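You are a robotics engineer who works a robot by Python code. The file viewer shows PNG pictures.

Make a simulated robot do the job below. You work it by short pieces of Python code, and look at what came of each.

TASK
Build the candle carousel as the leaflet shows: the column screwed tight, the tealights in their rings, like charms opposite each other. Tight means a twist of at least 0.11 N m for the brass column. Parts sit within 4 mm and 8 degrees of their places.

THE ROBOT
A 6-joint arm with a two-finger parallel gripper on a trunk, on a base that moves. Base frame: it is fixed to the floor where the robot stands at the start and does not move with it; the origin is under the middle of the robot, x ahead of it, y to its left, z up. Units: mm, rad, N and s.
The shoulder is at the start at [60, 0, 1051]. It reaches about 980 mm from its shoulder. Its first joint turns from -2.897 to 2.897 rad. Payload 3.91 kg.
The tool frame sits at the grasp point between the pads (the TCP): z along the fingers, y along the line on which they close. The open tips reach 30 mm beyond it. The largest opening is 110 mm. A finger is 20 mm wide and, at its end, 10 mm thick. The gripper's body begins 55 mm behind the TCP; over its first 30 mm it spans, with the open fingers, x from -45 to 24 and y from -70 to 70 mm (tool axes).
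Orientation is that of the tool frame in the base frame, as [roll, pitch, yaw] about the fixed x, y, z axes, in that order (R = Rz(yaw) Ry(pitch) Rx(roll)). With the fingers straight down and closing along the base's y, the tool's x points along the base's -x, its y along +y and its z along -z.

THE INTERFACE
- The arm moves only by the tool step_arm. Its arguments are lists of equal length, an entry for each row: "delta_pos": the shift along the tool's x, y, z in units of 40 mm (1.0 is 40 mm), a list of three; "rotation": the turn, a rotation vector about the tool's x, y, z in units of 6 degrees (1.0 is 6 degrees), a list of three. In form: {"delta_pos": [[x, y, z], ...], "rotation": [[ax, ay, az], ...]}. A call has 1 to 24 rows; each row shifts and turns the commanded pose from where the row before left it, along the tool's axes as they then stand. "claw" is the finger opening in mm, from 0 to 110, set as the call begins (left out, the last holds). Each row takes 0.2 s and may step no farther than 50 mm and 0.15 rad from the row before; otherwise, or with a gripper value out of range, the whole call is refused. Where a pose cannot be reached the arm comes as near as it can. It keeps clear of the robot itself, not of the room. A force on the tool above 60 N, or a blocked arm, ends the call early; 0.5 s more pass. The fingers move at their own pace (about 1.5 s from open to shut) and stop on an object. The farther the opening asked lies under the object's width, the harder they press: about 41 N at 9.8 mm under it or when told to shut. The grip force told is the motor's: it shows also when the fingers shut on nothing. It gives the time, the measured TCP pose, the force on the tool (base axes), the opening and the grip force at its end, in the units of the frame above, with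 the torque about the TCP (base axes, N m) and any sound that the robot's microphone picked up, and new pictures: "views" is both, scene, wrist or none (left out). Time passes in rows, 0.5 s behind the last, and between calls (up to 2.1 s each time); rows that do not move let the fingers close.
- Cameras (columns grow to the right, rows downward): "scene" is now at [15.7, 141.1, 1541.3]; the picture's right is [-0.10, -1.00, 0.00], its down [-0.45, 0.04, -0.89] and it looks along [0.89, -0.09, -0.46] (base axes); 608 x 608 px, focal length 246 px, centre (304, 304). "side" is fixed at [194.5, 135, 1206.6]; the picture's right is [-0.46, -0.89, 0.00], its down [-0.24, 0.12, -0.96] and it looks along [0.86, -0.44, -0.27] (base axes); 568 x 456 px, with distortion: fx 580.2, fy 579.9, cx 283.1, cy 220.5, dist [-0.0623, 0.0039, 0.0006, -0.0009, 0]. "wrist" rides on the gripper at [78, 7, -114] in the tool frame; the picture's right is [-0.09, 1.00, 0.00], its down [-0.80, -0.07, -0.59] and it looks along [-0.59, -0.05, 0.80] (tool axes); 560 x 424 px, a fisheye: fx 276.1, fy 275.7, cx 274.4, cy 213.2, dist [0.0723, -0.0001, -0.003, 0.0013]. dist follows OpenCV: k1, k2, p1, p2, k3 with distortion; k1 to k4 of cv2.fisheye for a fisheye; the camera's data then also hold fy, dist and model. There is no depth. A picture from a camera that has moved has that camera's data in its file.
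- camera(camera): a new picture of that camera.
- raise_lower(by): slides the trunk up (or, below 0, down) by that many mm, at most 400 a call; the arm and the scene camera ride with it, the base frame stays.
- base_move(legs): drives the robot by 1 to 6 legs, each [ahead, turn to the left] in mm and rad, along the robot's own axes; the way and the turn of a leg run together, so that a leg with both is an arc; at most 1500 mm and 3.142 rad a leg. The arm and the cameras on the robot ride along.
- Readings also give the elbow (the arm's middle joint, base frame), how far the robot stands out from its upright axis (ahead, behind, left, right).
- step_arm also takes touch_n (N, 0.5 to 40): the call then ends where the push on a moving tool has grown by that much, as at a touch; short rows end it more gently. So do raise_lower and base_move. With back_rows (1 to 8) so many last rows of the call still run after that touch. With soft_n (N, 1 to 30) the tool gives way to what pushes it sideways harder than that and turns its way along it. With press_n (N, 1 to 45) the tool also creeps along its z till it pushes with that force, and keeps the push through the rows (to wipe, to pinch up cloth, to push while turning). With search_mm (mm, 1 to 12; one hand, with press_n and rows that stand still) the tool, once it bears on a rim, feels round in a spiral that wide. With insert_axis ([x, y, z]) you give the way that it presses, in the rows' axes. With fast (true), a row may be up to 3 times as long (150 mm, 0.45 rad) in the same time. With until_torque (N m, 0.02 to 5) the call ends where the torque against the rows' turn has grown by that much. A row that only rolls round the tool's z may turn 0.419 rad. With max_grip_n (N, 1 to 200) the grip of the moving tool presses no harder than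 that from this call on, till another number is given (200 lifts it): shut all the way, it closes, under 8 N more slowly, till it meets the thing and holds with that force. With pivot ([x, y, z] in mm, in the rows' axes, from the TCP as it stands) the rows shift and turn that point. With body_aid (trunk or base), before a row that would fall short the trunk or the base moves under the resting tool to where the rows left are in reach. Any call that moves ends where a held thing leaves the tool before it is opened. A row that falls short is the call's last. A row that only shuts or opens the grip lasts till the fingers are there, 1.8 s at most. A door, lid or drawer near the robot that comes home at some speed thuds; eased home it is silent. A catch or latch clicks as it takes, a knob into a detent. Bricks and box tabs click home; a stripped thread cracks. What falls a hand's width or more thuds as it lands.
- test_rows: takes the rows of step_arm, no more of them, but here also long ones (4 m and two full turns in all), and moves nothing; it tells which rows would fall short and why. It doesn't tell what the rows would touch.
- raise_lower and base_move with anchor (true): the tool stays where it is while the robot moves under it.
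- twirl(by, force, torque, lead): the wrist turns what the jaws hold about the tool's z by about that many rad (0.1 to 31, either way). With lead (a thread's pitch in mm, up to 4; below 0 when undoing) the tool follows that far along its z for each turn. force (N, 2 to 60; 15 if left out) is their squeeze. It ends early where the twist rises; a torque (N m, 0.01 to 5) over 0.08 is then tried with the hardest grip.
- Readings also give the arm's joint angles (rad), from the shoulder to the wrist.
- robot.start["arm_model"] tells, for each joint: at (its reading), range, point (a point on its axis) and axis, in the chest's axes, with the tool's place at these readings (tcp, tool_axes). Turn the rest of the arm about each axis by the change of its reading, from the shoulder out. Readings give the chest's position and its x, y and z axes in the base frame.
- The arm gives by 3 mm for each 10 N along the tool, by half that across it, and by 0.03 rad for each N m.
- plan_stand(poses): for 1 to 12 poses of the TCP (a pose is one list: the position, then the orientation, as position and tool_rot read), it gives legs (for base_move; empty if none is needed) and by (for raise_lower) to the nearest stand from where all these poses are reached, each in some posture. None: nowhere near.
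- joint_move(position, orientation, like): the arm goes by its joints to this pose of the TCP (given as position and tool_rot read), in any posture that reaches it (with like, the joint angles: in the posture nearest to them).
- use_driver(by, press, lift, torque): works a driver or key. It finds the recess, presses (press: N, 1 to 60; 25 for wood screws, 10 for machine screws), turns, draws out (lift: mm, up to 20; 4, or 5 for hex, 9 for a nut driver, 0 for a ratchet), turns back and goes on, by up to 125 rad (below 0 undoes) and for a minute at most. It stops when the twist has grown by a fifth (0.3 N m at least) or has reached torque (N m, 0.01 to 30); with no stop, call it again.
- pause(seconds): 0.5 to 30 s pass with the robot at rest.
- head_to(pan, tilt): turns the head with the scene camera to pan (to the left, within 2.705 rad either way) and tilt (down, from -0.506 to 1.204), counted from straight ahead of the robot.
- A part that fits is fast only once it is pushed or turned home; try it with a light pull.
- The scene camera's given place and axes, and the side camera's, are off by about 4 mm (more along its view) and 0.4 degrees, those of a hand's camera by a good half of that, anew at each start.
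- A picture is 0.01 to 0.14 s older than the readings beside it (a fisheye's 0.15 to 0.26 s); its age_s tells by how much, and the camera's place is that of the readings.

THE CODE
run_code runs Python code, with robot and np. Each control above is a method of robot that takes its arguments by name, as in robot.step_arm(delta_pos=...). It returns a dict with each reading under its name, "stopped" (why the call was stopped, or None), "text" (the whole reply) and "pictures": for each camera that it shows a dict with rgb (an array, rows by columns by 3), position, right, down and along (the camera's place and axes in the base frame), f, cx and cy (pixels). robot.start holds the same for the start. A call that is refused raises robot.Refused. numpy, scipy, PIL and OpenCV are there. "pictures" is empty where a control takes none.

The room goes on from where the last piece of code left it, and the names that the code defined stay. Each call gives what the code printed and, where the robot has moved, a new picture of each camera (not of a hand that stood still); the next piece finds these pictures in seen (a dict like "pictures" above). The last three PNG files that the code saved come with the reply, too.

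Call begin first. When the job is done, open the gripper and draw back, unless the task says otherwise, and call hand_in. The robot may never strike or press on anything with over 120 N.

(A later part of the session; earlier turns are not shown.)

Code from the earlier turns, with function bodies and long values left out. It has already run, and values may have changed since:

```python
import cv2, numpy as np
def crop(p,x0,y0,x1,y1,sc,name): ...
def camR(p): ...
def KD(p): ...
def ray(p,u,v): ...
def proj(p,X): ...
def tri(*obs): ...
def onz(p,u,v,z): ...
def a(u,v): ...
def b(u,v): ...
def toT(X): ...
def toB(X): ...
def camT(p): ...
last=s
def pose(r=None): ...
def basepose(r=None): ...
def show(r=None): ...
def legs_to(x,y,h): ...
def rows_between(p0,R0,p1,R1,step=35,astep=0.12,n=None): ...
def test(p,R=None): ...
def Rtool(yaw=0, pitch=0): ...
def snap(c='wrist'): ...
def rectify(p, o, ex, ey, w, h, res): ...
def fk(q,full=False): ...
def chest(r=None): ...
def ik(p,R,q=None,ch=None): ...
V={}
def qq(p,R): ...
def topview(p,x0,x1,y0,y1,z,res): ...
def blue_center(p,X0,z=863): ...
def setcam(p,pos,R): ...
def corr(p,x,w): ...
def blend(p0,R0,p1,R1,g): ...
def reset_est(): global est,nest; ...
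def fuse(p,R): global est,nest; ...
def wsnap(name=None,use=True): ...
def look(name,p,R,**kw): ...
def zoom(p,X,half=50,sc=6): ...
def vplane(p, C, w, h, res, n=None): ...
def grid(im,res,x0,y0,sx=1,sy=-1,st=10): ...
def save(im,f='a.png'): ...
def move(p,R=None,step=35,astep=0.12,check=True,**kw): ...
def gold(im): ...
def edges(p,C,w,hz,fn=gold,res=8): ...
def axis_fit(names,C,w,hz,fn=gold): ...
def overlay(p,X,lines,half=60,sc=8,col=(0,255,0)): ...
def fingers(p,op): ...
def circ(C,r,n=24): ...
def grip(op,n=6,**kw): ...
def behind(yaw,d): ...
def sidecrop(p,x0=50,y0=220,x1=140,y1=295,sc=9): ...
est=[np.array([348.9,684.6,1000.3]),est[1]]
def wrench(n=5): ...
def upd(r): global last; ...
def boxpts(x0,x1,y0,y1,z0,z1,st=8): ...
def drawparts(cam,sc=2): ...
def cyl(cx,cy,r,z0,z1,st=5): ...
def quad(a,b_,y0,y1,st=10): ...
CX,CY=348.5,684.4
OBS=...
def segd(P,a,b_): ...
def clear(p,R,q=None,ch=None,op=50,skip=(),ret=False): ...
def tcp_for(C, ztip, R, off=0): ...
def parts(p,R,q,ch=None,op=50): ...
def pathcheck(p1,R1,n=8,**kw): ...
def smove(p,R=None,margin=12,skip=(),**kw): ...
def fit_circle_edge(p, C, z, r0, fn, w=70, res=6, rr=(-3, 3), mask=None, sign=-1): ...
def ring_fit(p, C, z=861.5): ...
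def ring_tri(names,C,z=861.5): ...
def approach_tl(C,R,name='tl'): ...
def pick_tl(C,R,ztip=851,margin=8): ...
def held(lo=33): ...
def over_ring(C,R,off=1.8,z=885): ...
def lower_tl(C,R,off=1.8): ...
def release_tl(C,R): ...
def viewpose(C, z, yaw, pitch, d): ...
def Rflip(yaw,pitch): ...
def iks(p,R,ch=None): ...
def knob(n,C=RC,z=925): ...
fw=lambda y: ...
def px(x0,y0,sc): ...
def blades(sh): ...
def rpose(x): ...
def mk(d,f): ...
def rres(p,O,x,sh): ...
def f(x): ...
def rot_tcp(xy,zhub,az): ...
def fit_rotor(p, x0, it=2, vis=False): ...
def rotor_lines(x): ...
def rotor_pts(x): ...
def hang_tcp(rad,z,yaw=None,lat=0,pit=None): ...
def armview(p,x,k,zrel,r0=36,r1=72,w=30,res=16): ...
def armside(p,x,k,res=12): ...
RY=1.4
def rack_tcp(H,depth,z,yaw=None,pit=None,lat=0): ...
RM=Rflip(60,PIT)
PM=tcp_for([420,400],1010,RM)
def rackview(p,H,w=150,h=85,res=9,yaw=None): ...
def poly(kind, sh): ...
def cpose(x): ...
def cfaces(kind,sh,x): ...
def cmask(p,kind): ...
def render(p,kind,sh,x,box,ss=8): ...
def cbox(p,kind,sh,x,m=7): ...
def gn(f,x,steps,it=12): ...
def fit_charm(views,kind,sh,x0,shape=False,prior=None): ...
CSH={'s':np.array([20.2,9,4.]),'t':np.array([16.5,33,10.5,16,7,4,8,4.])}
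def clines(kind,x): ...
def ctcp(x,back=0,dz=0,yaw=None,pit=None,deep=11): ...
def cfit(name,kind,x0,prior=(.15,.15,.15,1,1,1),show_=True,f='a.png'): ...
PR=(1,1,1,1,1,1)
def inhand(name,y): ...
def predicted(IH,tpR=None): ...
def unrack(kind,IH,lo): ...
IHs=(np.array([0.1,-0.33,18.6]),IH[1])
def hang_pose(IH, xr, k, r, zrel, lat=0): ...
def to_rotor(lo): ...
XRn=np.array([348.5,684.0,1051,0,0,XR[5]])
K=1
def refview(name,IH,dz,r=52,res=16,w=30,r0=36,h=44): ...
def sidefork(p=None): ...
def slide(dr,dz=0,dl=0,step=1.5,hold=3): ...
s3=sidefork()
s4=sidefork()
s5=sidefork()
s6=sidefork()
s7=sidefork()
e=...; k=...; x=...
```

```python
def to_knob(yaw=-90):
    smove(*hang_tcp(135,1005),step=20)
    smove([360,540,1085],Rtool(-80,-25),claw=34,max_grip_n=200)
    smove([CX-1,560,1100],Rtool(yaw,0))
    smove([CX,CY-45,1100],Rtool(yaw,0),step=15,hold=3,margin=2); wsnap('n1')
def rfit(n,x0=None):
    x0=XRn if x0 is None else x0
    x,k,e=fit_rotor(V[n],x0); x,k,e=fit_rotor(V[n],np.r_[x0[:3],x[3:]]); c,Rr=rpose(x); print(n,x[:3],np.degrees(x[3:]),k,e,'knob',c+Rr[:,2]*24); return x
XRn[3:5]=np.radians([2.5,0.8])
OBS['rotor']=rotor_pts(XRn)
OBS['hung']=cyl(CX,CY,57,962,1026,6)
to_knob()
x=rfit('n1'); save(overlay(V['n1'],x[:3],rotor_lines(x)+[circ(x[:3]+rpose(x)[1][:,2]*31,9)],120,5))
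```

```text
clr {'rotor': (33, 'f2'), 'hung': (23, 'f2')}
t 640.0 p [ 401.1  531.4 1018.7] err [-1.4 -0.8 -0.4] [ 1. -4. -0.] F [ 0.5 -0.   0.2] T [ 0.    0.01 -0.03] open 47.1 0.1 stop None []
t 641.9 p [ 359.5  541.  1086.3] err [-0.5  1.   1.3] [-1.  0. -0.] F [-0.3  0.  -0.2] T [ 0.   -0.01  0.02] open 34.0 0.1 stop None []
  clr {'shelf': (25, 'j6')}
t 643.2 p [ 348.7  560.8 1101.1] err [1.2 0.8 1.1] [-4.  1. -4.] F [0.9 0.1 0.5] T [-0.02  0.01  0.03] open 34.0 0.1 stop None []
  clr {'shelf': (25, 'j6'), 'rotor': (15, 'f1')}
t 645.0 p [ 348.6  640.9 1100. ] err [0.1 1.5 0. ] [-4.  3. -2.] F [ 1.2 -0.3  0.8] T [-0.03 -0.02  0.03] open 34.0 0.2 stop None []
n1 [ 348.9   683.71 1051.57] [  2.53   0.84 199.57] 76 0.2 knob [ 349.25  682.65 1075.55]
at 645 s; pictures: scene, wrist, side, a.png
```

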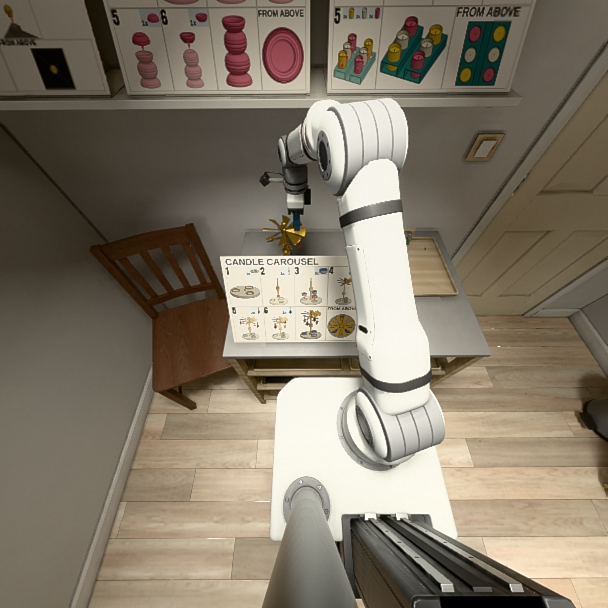

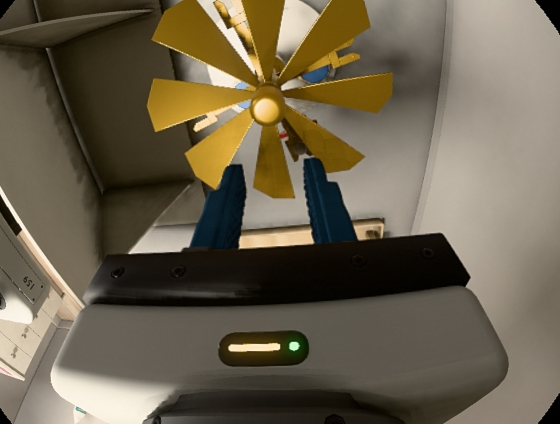

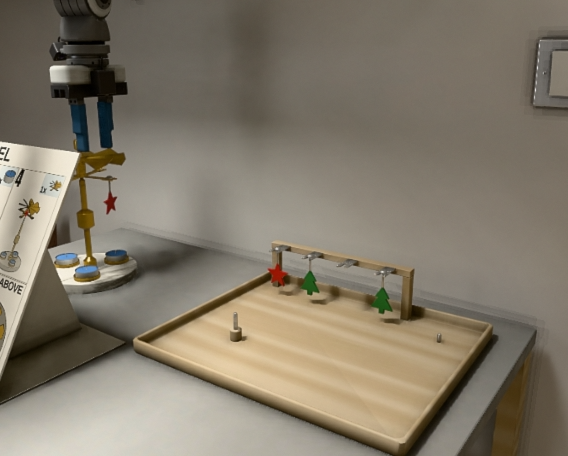

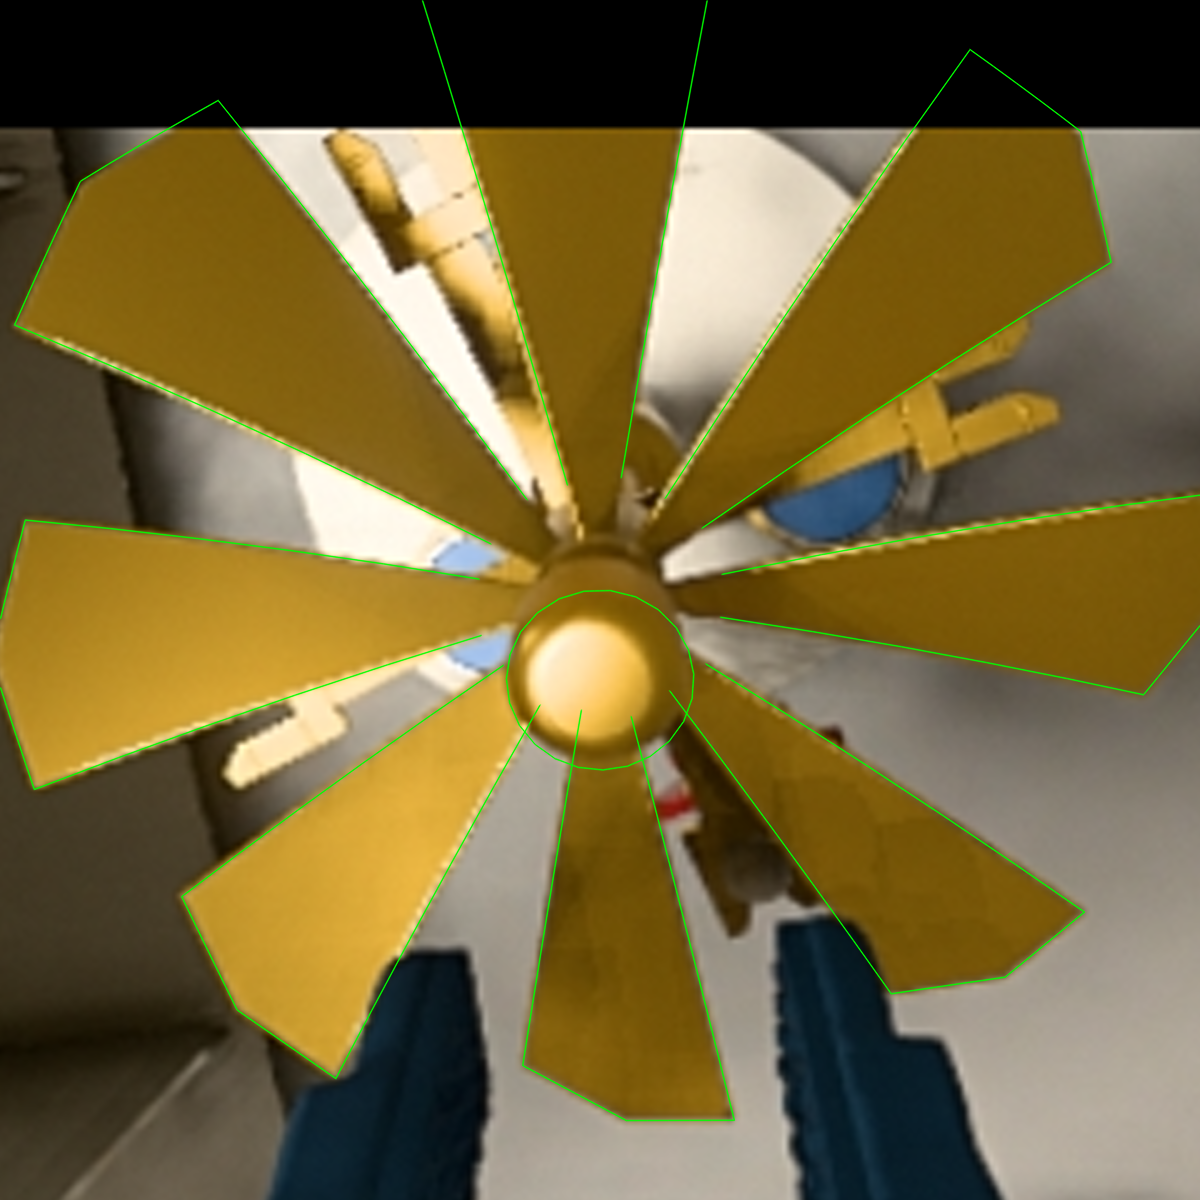

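```python
PIN=np.array([348.5,684.3])
def turn_rotor(y0,y1):
    move([*PIN,1099],Rtool(y0,0),step=8,hold=2,touch_n=3)
    grip(24,3,max_grip_n=200); grip(15,7,max_grip_n=5); held(14)
    n=int(np.ceil(abs(y1-y0)/60))
    for yy in np.linspace(y0,y1,n+1)[1:]:
        move([*PIN,1099],Rtool(yy,0),astep=0.07,hold=0 if yy!=y1 else 3,fz=False); held(14)
    grip(22,5,max_grip_n=5); grip(34,3,max_grip_n=200)
turn_rotor(-90,90)
move([CX,CY-45,1100],Rtool(90,0),step=10,hold=3); wsnap('n2')
x0=XRn.copy(); x0[3:5]*=-1; x=rfit('n2',x0); XRn=np.r_[XRn[:3],x[3:]]
save(sidecrop(snap('side'),40,120,150,230,8))
```

```text
t 647.4 p [ 348.2  683.8 1099.3] err [-0.3 -0.5  0.3] [-4.  1. -2.] F [-0.4 -0.3  1. ] T [ 0.01 -0.03 -0.04] open 34.0 0.0 stop None []
grip 24.3 0.1 F [-1.2 -1.   0.4] T [0.04 0.03 0.01] None [ 348.5  683.8 1098.9]
grip 17.0 4.5 F [-0.  -0.5  1.1] T [ 0.02 -0.01  0.  ] None [ 348.7  683.9 1099.3]
t 654.2 p [ 347.7  685.8 1098.6] err [-0.8  1.5 -0.4] [-3. -3.  1.] F [ 0.2 -0.3 -0.6] T [0.02 0.02 0.  ] open 17.0 4.3 stop None []
t 657.6 p [ 347.7  685.5 1098.6] err [-0.8  1.2 -0.4] [0. 3. 2.] F [0.8 0.5 1.5] T [-0.01 -0.    0.01] open 17.0 5.2 stop None []
t 661.2 p [ 347.5  685.5 1098.7] err [-1.   1.2 -0.3] [-6. -1. -2.] F [-0.2 -0.4  0. ] T [0.03 0.01 0.  ] open 17.0 5.2 stop None []
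grip 23.3 0.1 F [-0.6 -0.   0.8] T [-0.01 -0.05  0.03] None [ 347.8  684.4 1099.6]
grip 34.4 0.0 F [ 1.  -0.  -0.5] T [-0.02  0.03  0.  ] None [ 348.1  684.5 1099.3]
t 665.3 p [ 347.1  639.9 1100.5] err [-1.4  0.5  0.5] [ 3.  2. -2.] F [-0.7  0.9  0.7] T [ 0.   -0.01 -0.02] open 34.4 0.1 stop None []
n2 [ 347.82  684.47 1051.27] [ -1.89  -1.39 199.53] 52 0.14 knob [ 347.24  685.26 1075.25]
at 665 s; pictures: scene, wrist, side, a.png
```

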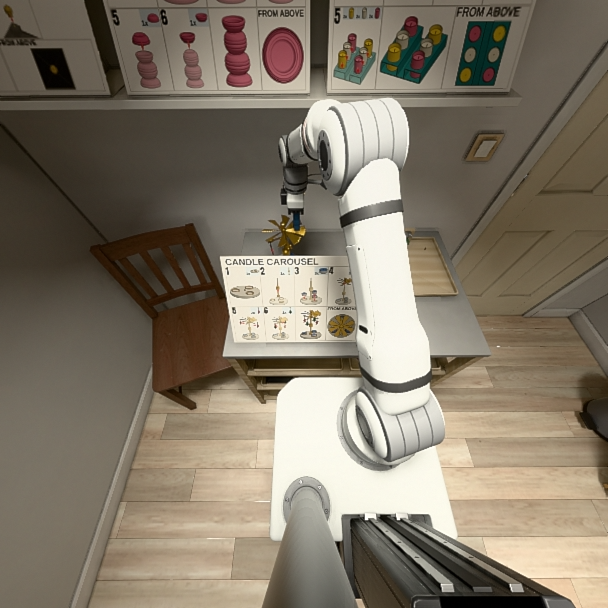

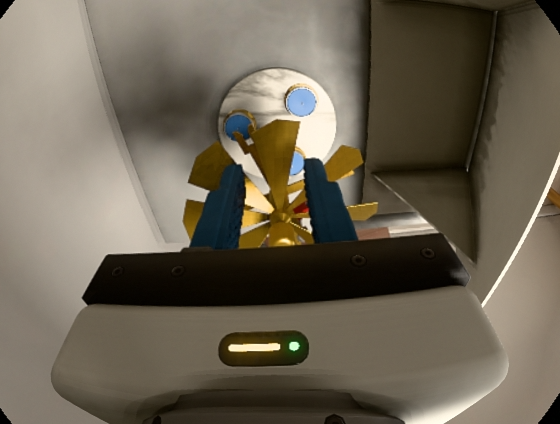

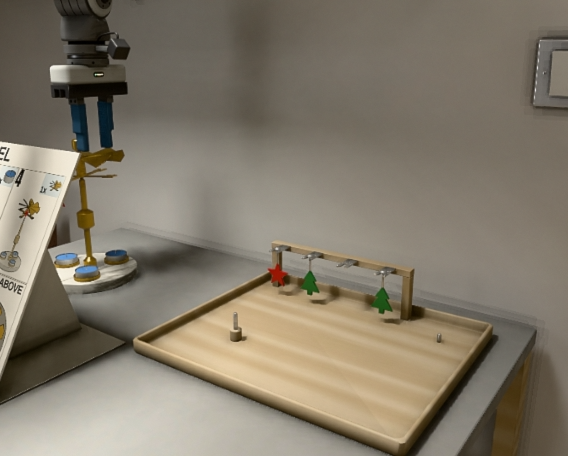

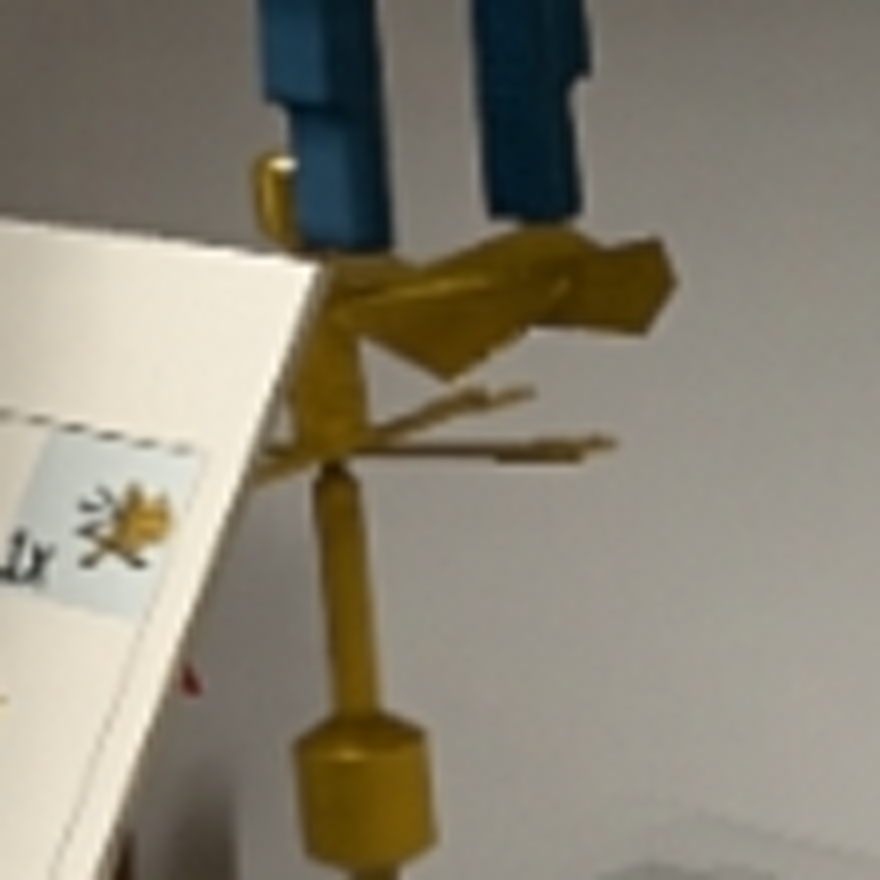

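```python
OBS['rotor']=rotor_pts(XRn)
def from_knob(y1):
    smove([CX,560,1100],Rtool(y1,0),step=20,margin=2)
    smove([CX,520,1085],Rtool(0,0)); smove([CX,520,1085],Rtool(-80,0))
    smove([380,500,1060],Rtool(-85,-35),claw=48)
    smove(PM,RM)
from_knob(90)
XS2=np.array([465.5,361.2,885.5,np.radians(1.4),0,0]); qg=[.3,1.2,0,1.5,2.3,.8,.3]
for pit in (56,62):
    for yaw in (1.4,5,8,12):
        print(pit,yaw,clear(*ctcp(XS2,0,0,yaw,pit),q=qg,op=48,skip=('s2',)),clear(*ctcp(XS2,16,5,yaw,pit),q=qg,op=48,skip=('s2',))[0].get('leaf'))
smove(*rack_tcp(XS2[:2],-40,900,yaw=30),step=25,hold=3,margin=8); wsnap('k8'); print(last['joint angles'])
y,e=fit_charm([V[n] for n in('k8','k3','k1','k2')],'s',CSH['s'],XS2,prior=(.1,.1,1,0,10,10)); print(y[:3],np.degrees(y[3:]),e); XS2=y
save(overlay(V['k8'],y[:3]+[0,0,14],clines('s',y),60,8))
```

```text
clr {'shelf': (25, 'j6'), 'rotor': (10, 'f2')}
t 666.6 p [ 348.3  560.1 1101. ] err [-0.2  0.1  1. ] [-3. -1. -0.] F [0.2 0.4 0.8] T [-0.04  0.02  0.  ] open 34.4 0.1 stop None []
  clr {'shelf': (26, 'j6')}
t 669.9 p [ 347.8  520.8 1084.3] err [-0.7  0.8 -0.7] [-0.  4. -1.] F [ 0.5 -0.4  0. ] T [-0.01  0.   -0.01] open 34.4 0.1 stop None []
  clr {'shelf': (39, 'j6')}
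t 672.8 p [ 348.2  521.  1084. ] err [-0.3  1.  -1. ] [ 2.  2. -2.] F [-0.7 -0.8 -0.3] T [0.01 0.   0.03] open 34.4 0.1 stop None []
t 674.6 p [ 380.   500.8 1060.4] err [-0.   0.8  0.4] [-1. -2.  4.] F [ 0.9 -0.   0.1] T [-0.01  0.    0.01] open 47.4 0.0 stop None []
t 676.5 p [ 406.9  376.8 1024.9] err [ 0.1 -0.2  0.8] [-4.  0. -1.] F [0.4 0.4 0. ] T [-0.04  0.01 -0.02] open 47.4 0.1 stop None []
56 1.4 ({'leaf': (21, 'fore2'), 'rack': (9, 'f1'), 'post': (40, 'body'), 't2': (7, 'f1')}, [0.2, 1.06, 0.0, 1.7, 2.82, 0.61, 0.14], 0.0) (17, 'fore2')
56 5 ({'leaf': (29, 'fore2'), 'rack': (8, 'f1'), 'post': (42, 'body'), 't2': (7, 'f1')}, [0.22, 1.06, 0.0, 1.69, 2.7, 0.61, 0.2], 0.0) (26, 'fore2')
56 8 ({'leaf': (36, 'fore2'), 'rack': (6, 'f1'), 'post': (42, 'body'), 't2': (6, 'g1')}, [0.24, 1.06, 0.0, 1.68, 2.6, 0.62, 0.24], 0.0) (34, 'fore2')
56 12 ({'rack': (4, 'f1'), 'post': (43, 'body'), 't2': (4, 'g1')}, [0.26, 1.07, 0.0, 1.66, 2.46, 0.63, 0.31], 0.0) None
62 1.4 ({'leaf': (14, 'fore2'), 'rack': (9, 'f1'), 'post': (27, 'body'), 't2': (7, 'f1'), 'table': (38, 'body')}, [0.2, 1.09, 0.0, 1.72, 2.85, 0.76, 0.11], 0.0) (11, 'fore2')
62 5 ({'leaf': (24, 'fore2'), 'rack': (8, 'f1'), 'post': (28, 'body'), 't2': (7, 'f1'), 'table': (38, 'body')}, [0.23, 1.09, 0.0, 1.71, 2.74, 0.76, 0.15], 0.0) (22, 'fore2')
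62 8 ({'leaf': (31, 'fore2'), 'rack': (6, 'f1'), 'post': (29, 'body'), 't2': (6, 'f1'), 'table': (38, 'body')}, [0.24, 1.1, 0.0, 1.7, 2.65, 0.77, 0.18], 0.0) (31, 'fore2')
62 12 ({'leaf': (42, 'fore2'), 'rack': (4, 'f1'), 'post': (29, 'flange'), 't2': (5, 'g1'), 'table': (38, 'body')}, [0.27, 1.1, 0.0, 1.68, 2.52, 0.77, 0.23], 0.0) (43, 'fore2')
  clr {'rack': (9, 'f1'), 'post': (21, 'body'), 't2': (16, 'f1'), 's2': (29, 'f1')}
t 678.1 p [408.2 327.5 913.6] err [ 0.3 -0.4 -0.5] [-3.  0. -0.] F [0.3 0.6 0. ] T [ 0.01  0.   -0.01] open 47.4 0.1 stop None []
[0.422, 1.07, 0.0, 1.67, 1.96, 0.881, 0.419]
[466.42 361.34 884.93] [ 1.89 -0.84  0.43] 0.092
at 678 s; pictures: scene, wrist, side, a.png
```

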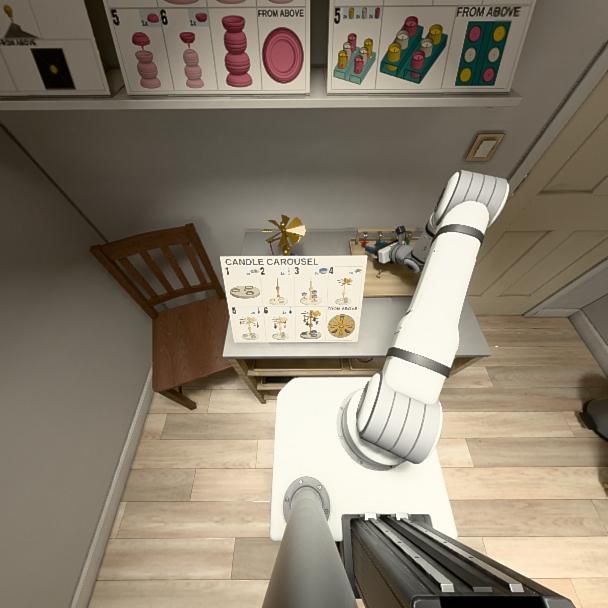

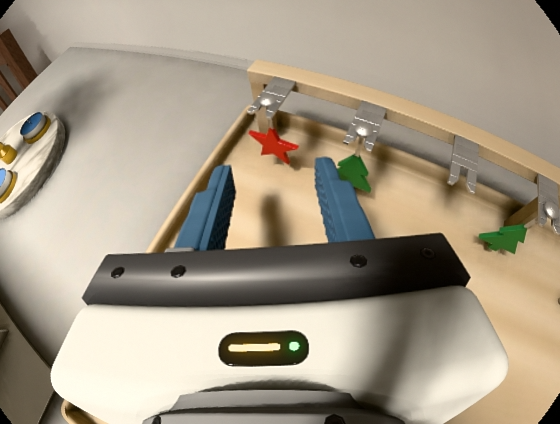

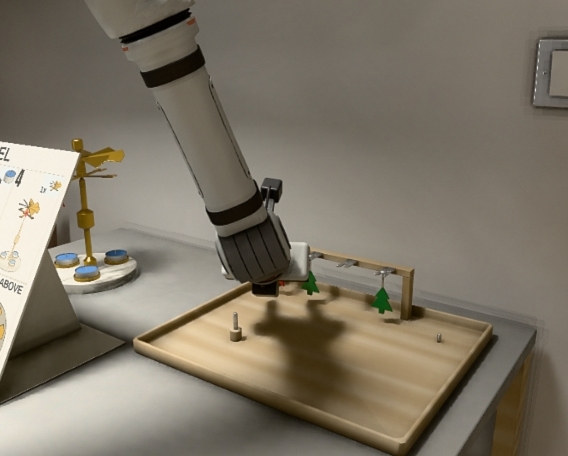

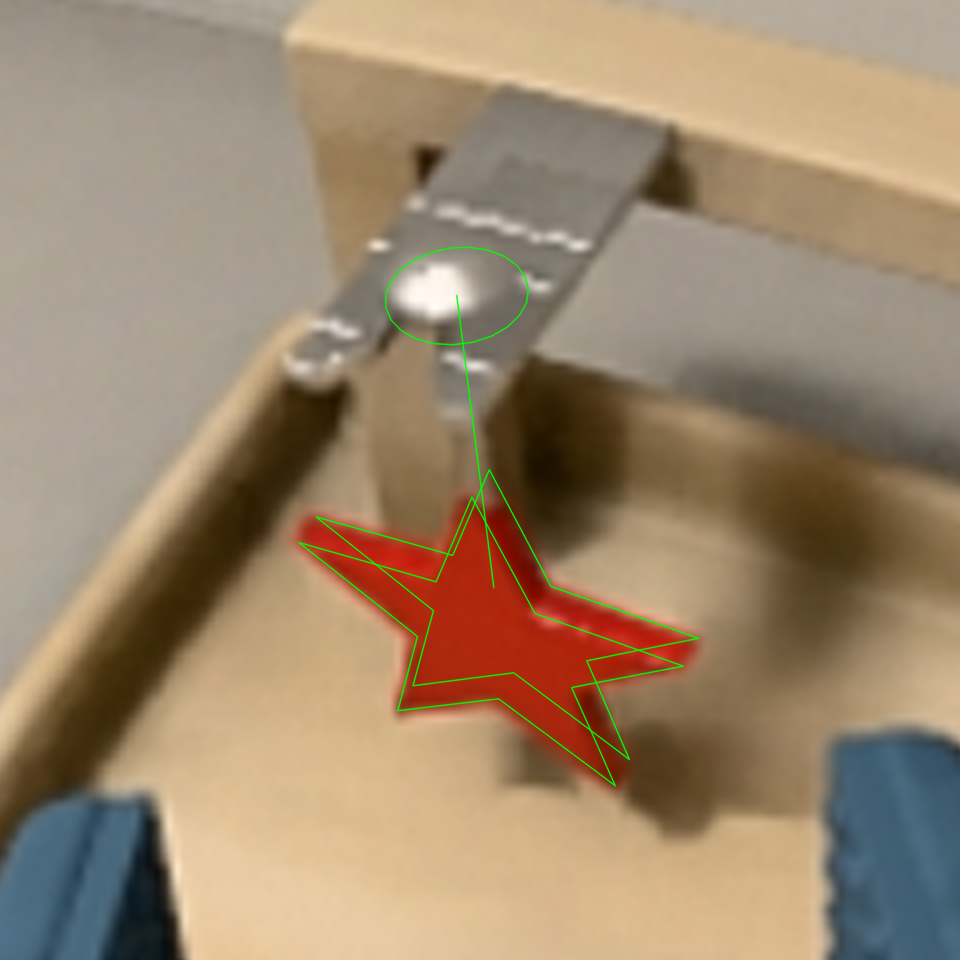

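```python
XS2[2]=885.4; XS2[0]=466.0; XS2[4:]=0
smove(*ctcp(XS2,28,8,yaw=15),step=15,margin=6,touch_n=4)
smove(*ctcp(XS2,22,2,yaw=5),step=8,astep=0.05,hold=3,margin=6,touch_n=4); wsnap('k9'); y=cfit('k9','s',XS2,PR,show_=False)
XS2[1]=y[1]
move(*ctcp(XS2,yaw=5),step=5,hold=3,touch_n=2); wsnap('k10'); y=cfit('k10','s',XS2,PR); print(last['joint angles'])
save(cv2.resize(snap('side')['rgb'][0:330,0:330],None,fx=3,fy=3),'b.png')
```

```text
clr {'rack': (10, 'f1'), 'post': (21, 'body'), 't2': (6, 'f1'), 's2': (11, 'f1')}
t 679.8 p [421.6 350.1 903.3] err [-1.1  0.3  1. ] [-1.  4.  4.] F [-0.6 -0.   0.7] T [ 0.03  0.02 -0.03] open 47.4 0.0 stop None []
  clr {'leaf': (21, 'fore2'), 'rack': (18, 'g1'), 'post': (19, 'body'), 't2': (6, 'f1'), 's2': (8, 'f2'), 'table': (39, 'body')}
t 681.4 p [426.2 357.5 896. ] err [-1.2 -0.4 -0.3] [3. 3. 6.] F [ 0.7 -0.1 -0.3] T [-0.03  0.03  0.01] open 47.4 0.0 stop None []
k9 [465.77 361.77 885.39] [ 0.85 -0.22 -0.27] 0.071 in tool [ 9.19 -0.63 39.43] head [465.63 361.93 920.89]
t 683.2 p [449.3 361.1 894.8] err [-0.   0.8  0.5] [ 2.  3. -3.] F [-0.4  0.6 -0.1] T [-0.02 -0.01  0.  ] open 47.4 0.0 stop None []
k10 [465.05 361.33 886.22] [ 1.8  -0.73  0.81] 0.089 in tool [-0.18  0.27 17.67] head [464.61 360.82 921.72]
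[0.222, 1.093, 0.0, 1.71, 2.749, 0.761, 0.148]
at 683 s; pictures: scene, wrist, side, a.png, b.png
```

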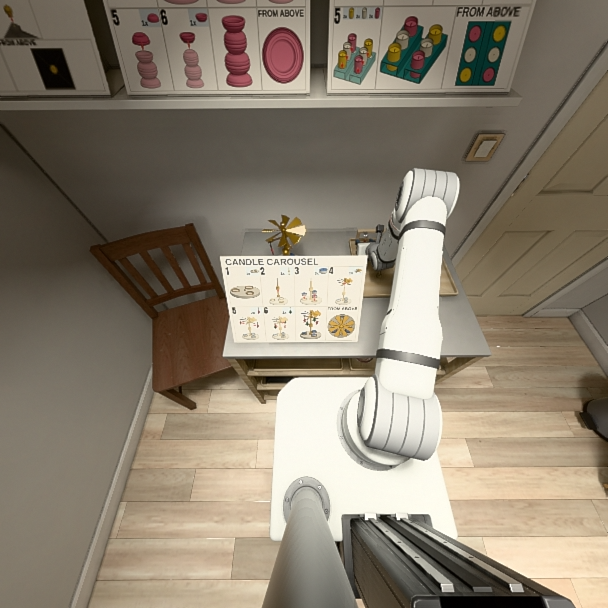

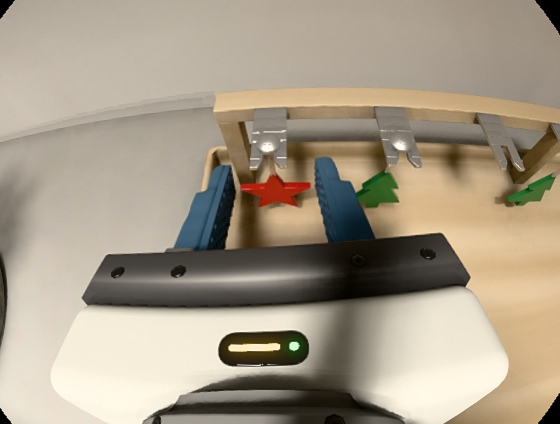

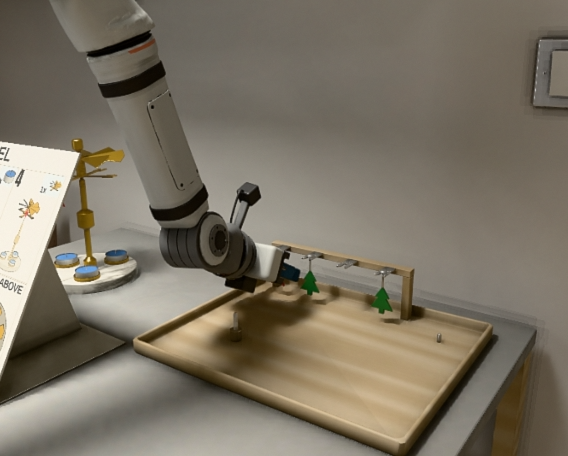

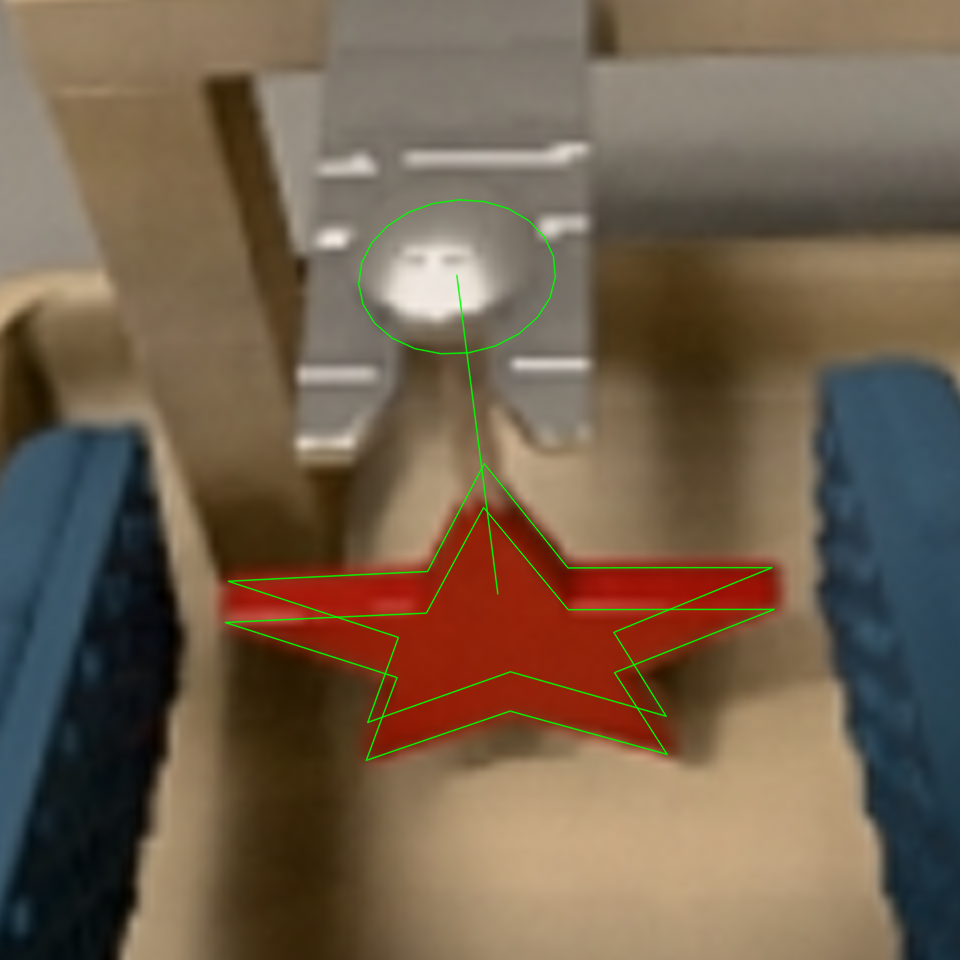

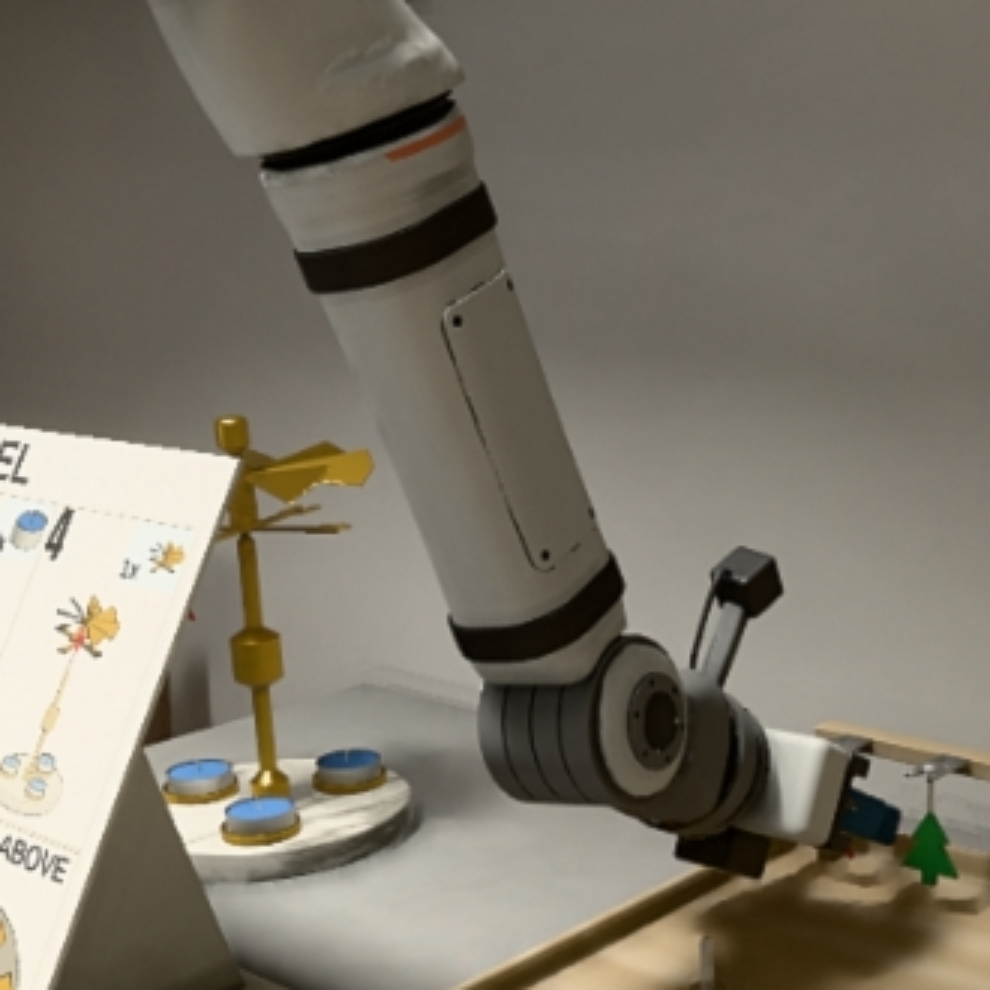

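```python
XS2[:2]=[465.7,361.2]
move(*ctcp(XS2,yaw=3),step=2,astep=0.02,hold=3); wsnap('k11'); y=cfit('k11','s',XS2,PR,show_=False)
dy=inhand('k11',y)[0][1]+0.33
if abs(dy)>0.4: move(est[0]+est[1][:,1]*dy,est[1],hold=2,fz=False)
grip(43,3,max_grip_n=4); grip(35.5,8,max_grip_n=4)
upd(robot.pause(seconds=3)); print(last['opening'],last['finger_force'])
wsnap('k12'); y=cfit('k12','s',XS2,PR); IH=inhand('k12',y)
save(np.hstack([refview('k7',IHs,35),refview('k12',IHs,35)]),'b.png')
```

```text
t 684.3 p [448.6 360.8 893.8] err [-0.4  0.5 -0.5] [ 2. -6. -0.] F [-0.1 -0.5 -0.1] T [-0.03  0.03  0.01] open 47.4 0.0 stop None []
k11 [464.73 360.83 886.31] [ 1.29 -0.65  0.29] 0.089 in tool [ 0.31 -0.03 17.7 ] head [464.33 360.64 921.8 ]
grip 43.5 0.1 F [-0.3 -0.3 -0.5] T [ 0.03 -0.   -0.02] None [448.9 360.9 893.5]
grip 39.0 5.0 F [-0.   0.8  2.1] T [-0.02 -0.04  0.  ] None [448.6 360.9 894. ]
39.0 5.0
k12 [464.64 361.08 886.28] [ 1.73 -0.02  0.67] 0.099 in tool [ 0.09 -0.37 17.68] head [464.64 360.66 921.77]
at 691 s; pictures: scene, wrist, side, a.png, b.png
```

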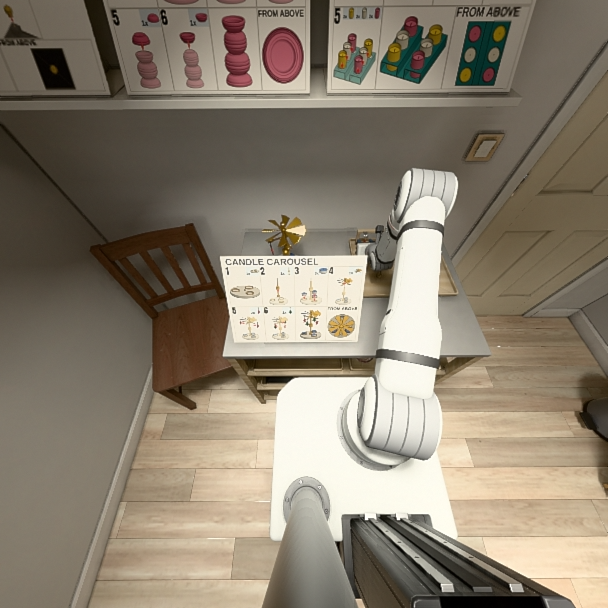

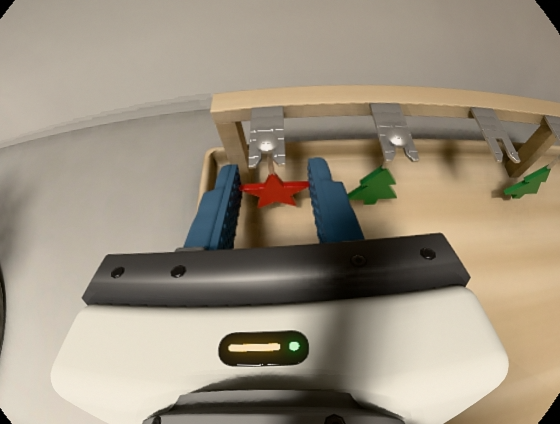

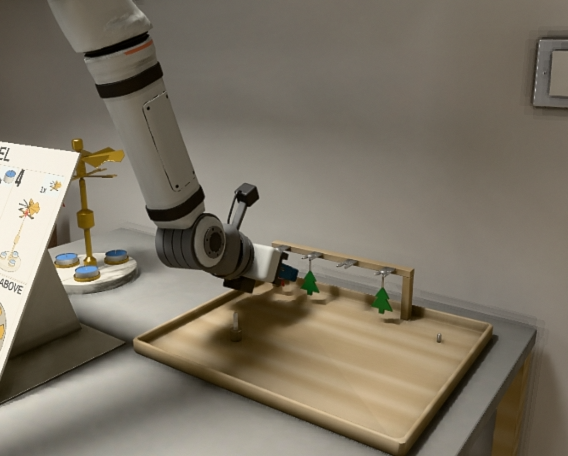

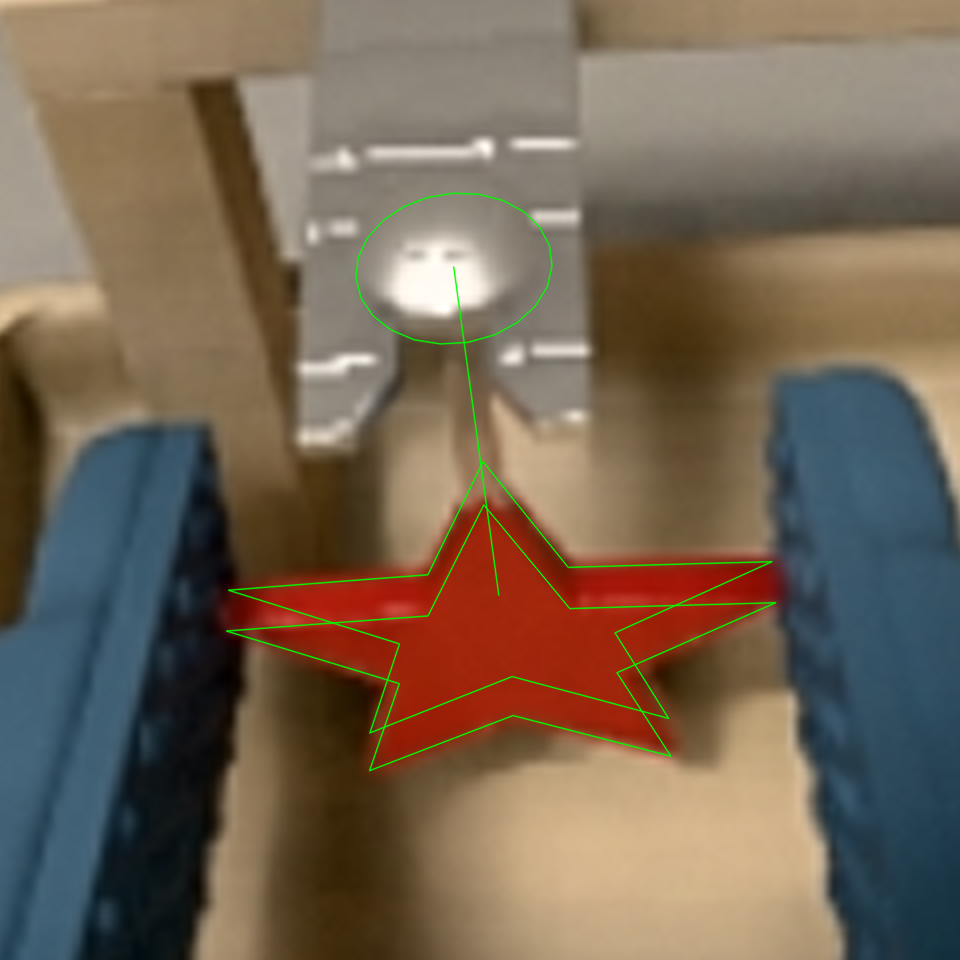

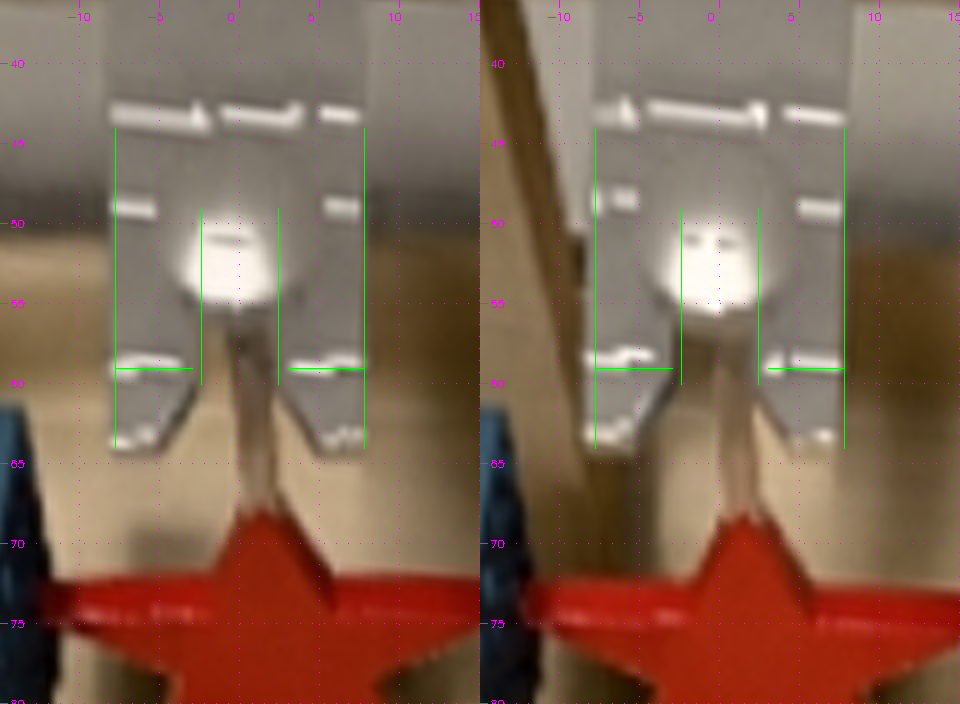

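```python
del OBS['s2']
p0,R=est[0].copy(),est[1].copy()
move(p0+[0,0,5],R,step=1.5,hold=1); held(36)
move(p0+np.r_[-fw(RY)*15,5],R,step=2,hold=1,touch_n=2); held(36)
move(p0+np.r_[-fw(RY)*22,10],R,step=4,hold=3); held(36)
wsnap('u3'); y=cfit('u3','s',predicted(IH,V['u3']['tp']),PR)
cur=y.copy(); smove(*ctcp(cur,2,45,yaw=10),step=12,margin=5); held(36)
smove(PM,RM,step=20,astep=0.1); held(36)
smove(*hang_tcp(135,1000),step=25,astep=0.1); held(36)
K=1
smove(*hang_pose(IHs,XRn,K,80,-35+5),step=12,hold=3,margin=8); held(36); wsnap('h1'); x=rfit('h1')
XRn[3:]=x[3:]
move(*hang_pose(IHs,XRn,K,69,-35+5),step=4,hold=3); held(36); wsnap('h2'); x=rfit('h2')
save(np.hstack([refview('u1',IHs,30),refview('h1',IHs,30,80),refview('h2',IHs,30,69)]),'b.png'); save(sidefork(),'c.png')
```

```text
t 692.1 p [448.8 360.6 899.9] err [-0.2  0.7  0.5] [ 1. -3. -1.] F [0.4 0.8 0.1] T [ 0.02  0.02 -0.02] open 39.0 5.0 stop None []
t 694.2 p [434.9 359.1 899.1] err [ 0.9 -0.4 -0.3] [ 1. -3. -1.] F [ 0.2  0.1 -0.7] T [-0.02 -0.01  0.  ] open 39.0 5.1 stop None []
t 695.5 p [428.  358.7 904.2] err [ 1.  -0.6 -0.2] [ 1. -3. -1.] F [ 0.4 -0.2  0.4] T [ 0.02 -0.01 -0.01] open 39.0 4.9 stop None []
u3 [442.95 360.08 896.27] [ 1.79 -0.65  0.7 ] 0.077 in tool [ 0.08 -0.32 17.61] head [442.56 359.63 931.76]
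  clr {'leaf': (19, 'fore2'), 'rack': (9, 'f2'), 'post': (31, 'body'), 't2': (13, 'f1')}
t 696.8 p [424.8 357.1 950.8] err [0.4 0.3 0.6] [-5.  1.  2.] F [-0.3 -0.2 -0.9] T [-0.02 -0.01  0.01] open 39.0 4.2 stop None []
  clr {'rack': (14, 'f1')}
t 699.3 p [ 407.6  377.7 1025.1] err [0.8 0.6 1. ] [-6.  2.  1.] F [ 0.4 -0.6 -0.1] T [ 0.    0.   -0.01] open 39.0 4.8 stop None []
t 701.6 p [ 401.4  532.5 1014.6] err [-1.1  0.3  0.5] [-2. -2. -7.] F [ 0.  -0.6 -0.6] T [-0.01 -0.08  0.  ] open 39.0 5.3 stop None []
  clr {'rotor': (24, 'f2'), 'hung': (13, 'f2')}
t 703.5 p [ 382.4  592.  1003. ] err [ 0.1 -0.3 -1.5] [-1.  2. -3.] F [ 0.   0.2 -0.2] T [ 0.01  0.   -0.03] open 39.0 4.8 stop None []
h1 [ 348.    684.79 1051.46] [ -1.16  -1.48 199.54] 61 0.41 knob [ 347.38  685.27 1075.45]
t 704.8 p [ 379.5  603.6 1003.5] err [0.9 0.7 0.2] [-1.  2. -3.] F [-0.3 -1.1 -0.2] T [ 0.04 -0.03  0.  ] open 39.0 4.6 stop None []
h2 [ 347.67  684.65 1051.71] [ -1.55  -1.5  199.71] 63 0.37 knob [ 347.04  685.3  1075.69]
at 705 s; pictures: scene, wrist, side, a.png, b.png, c.png
```

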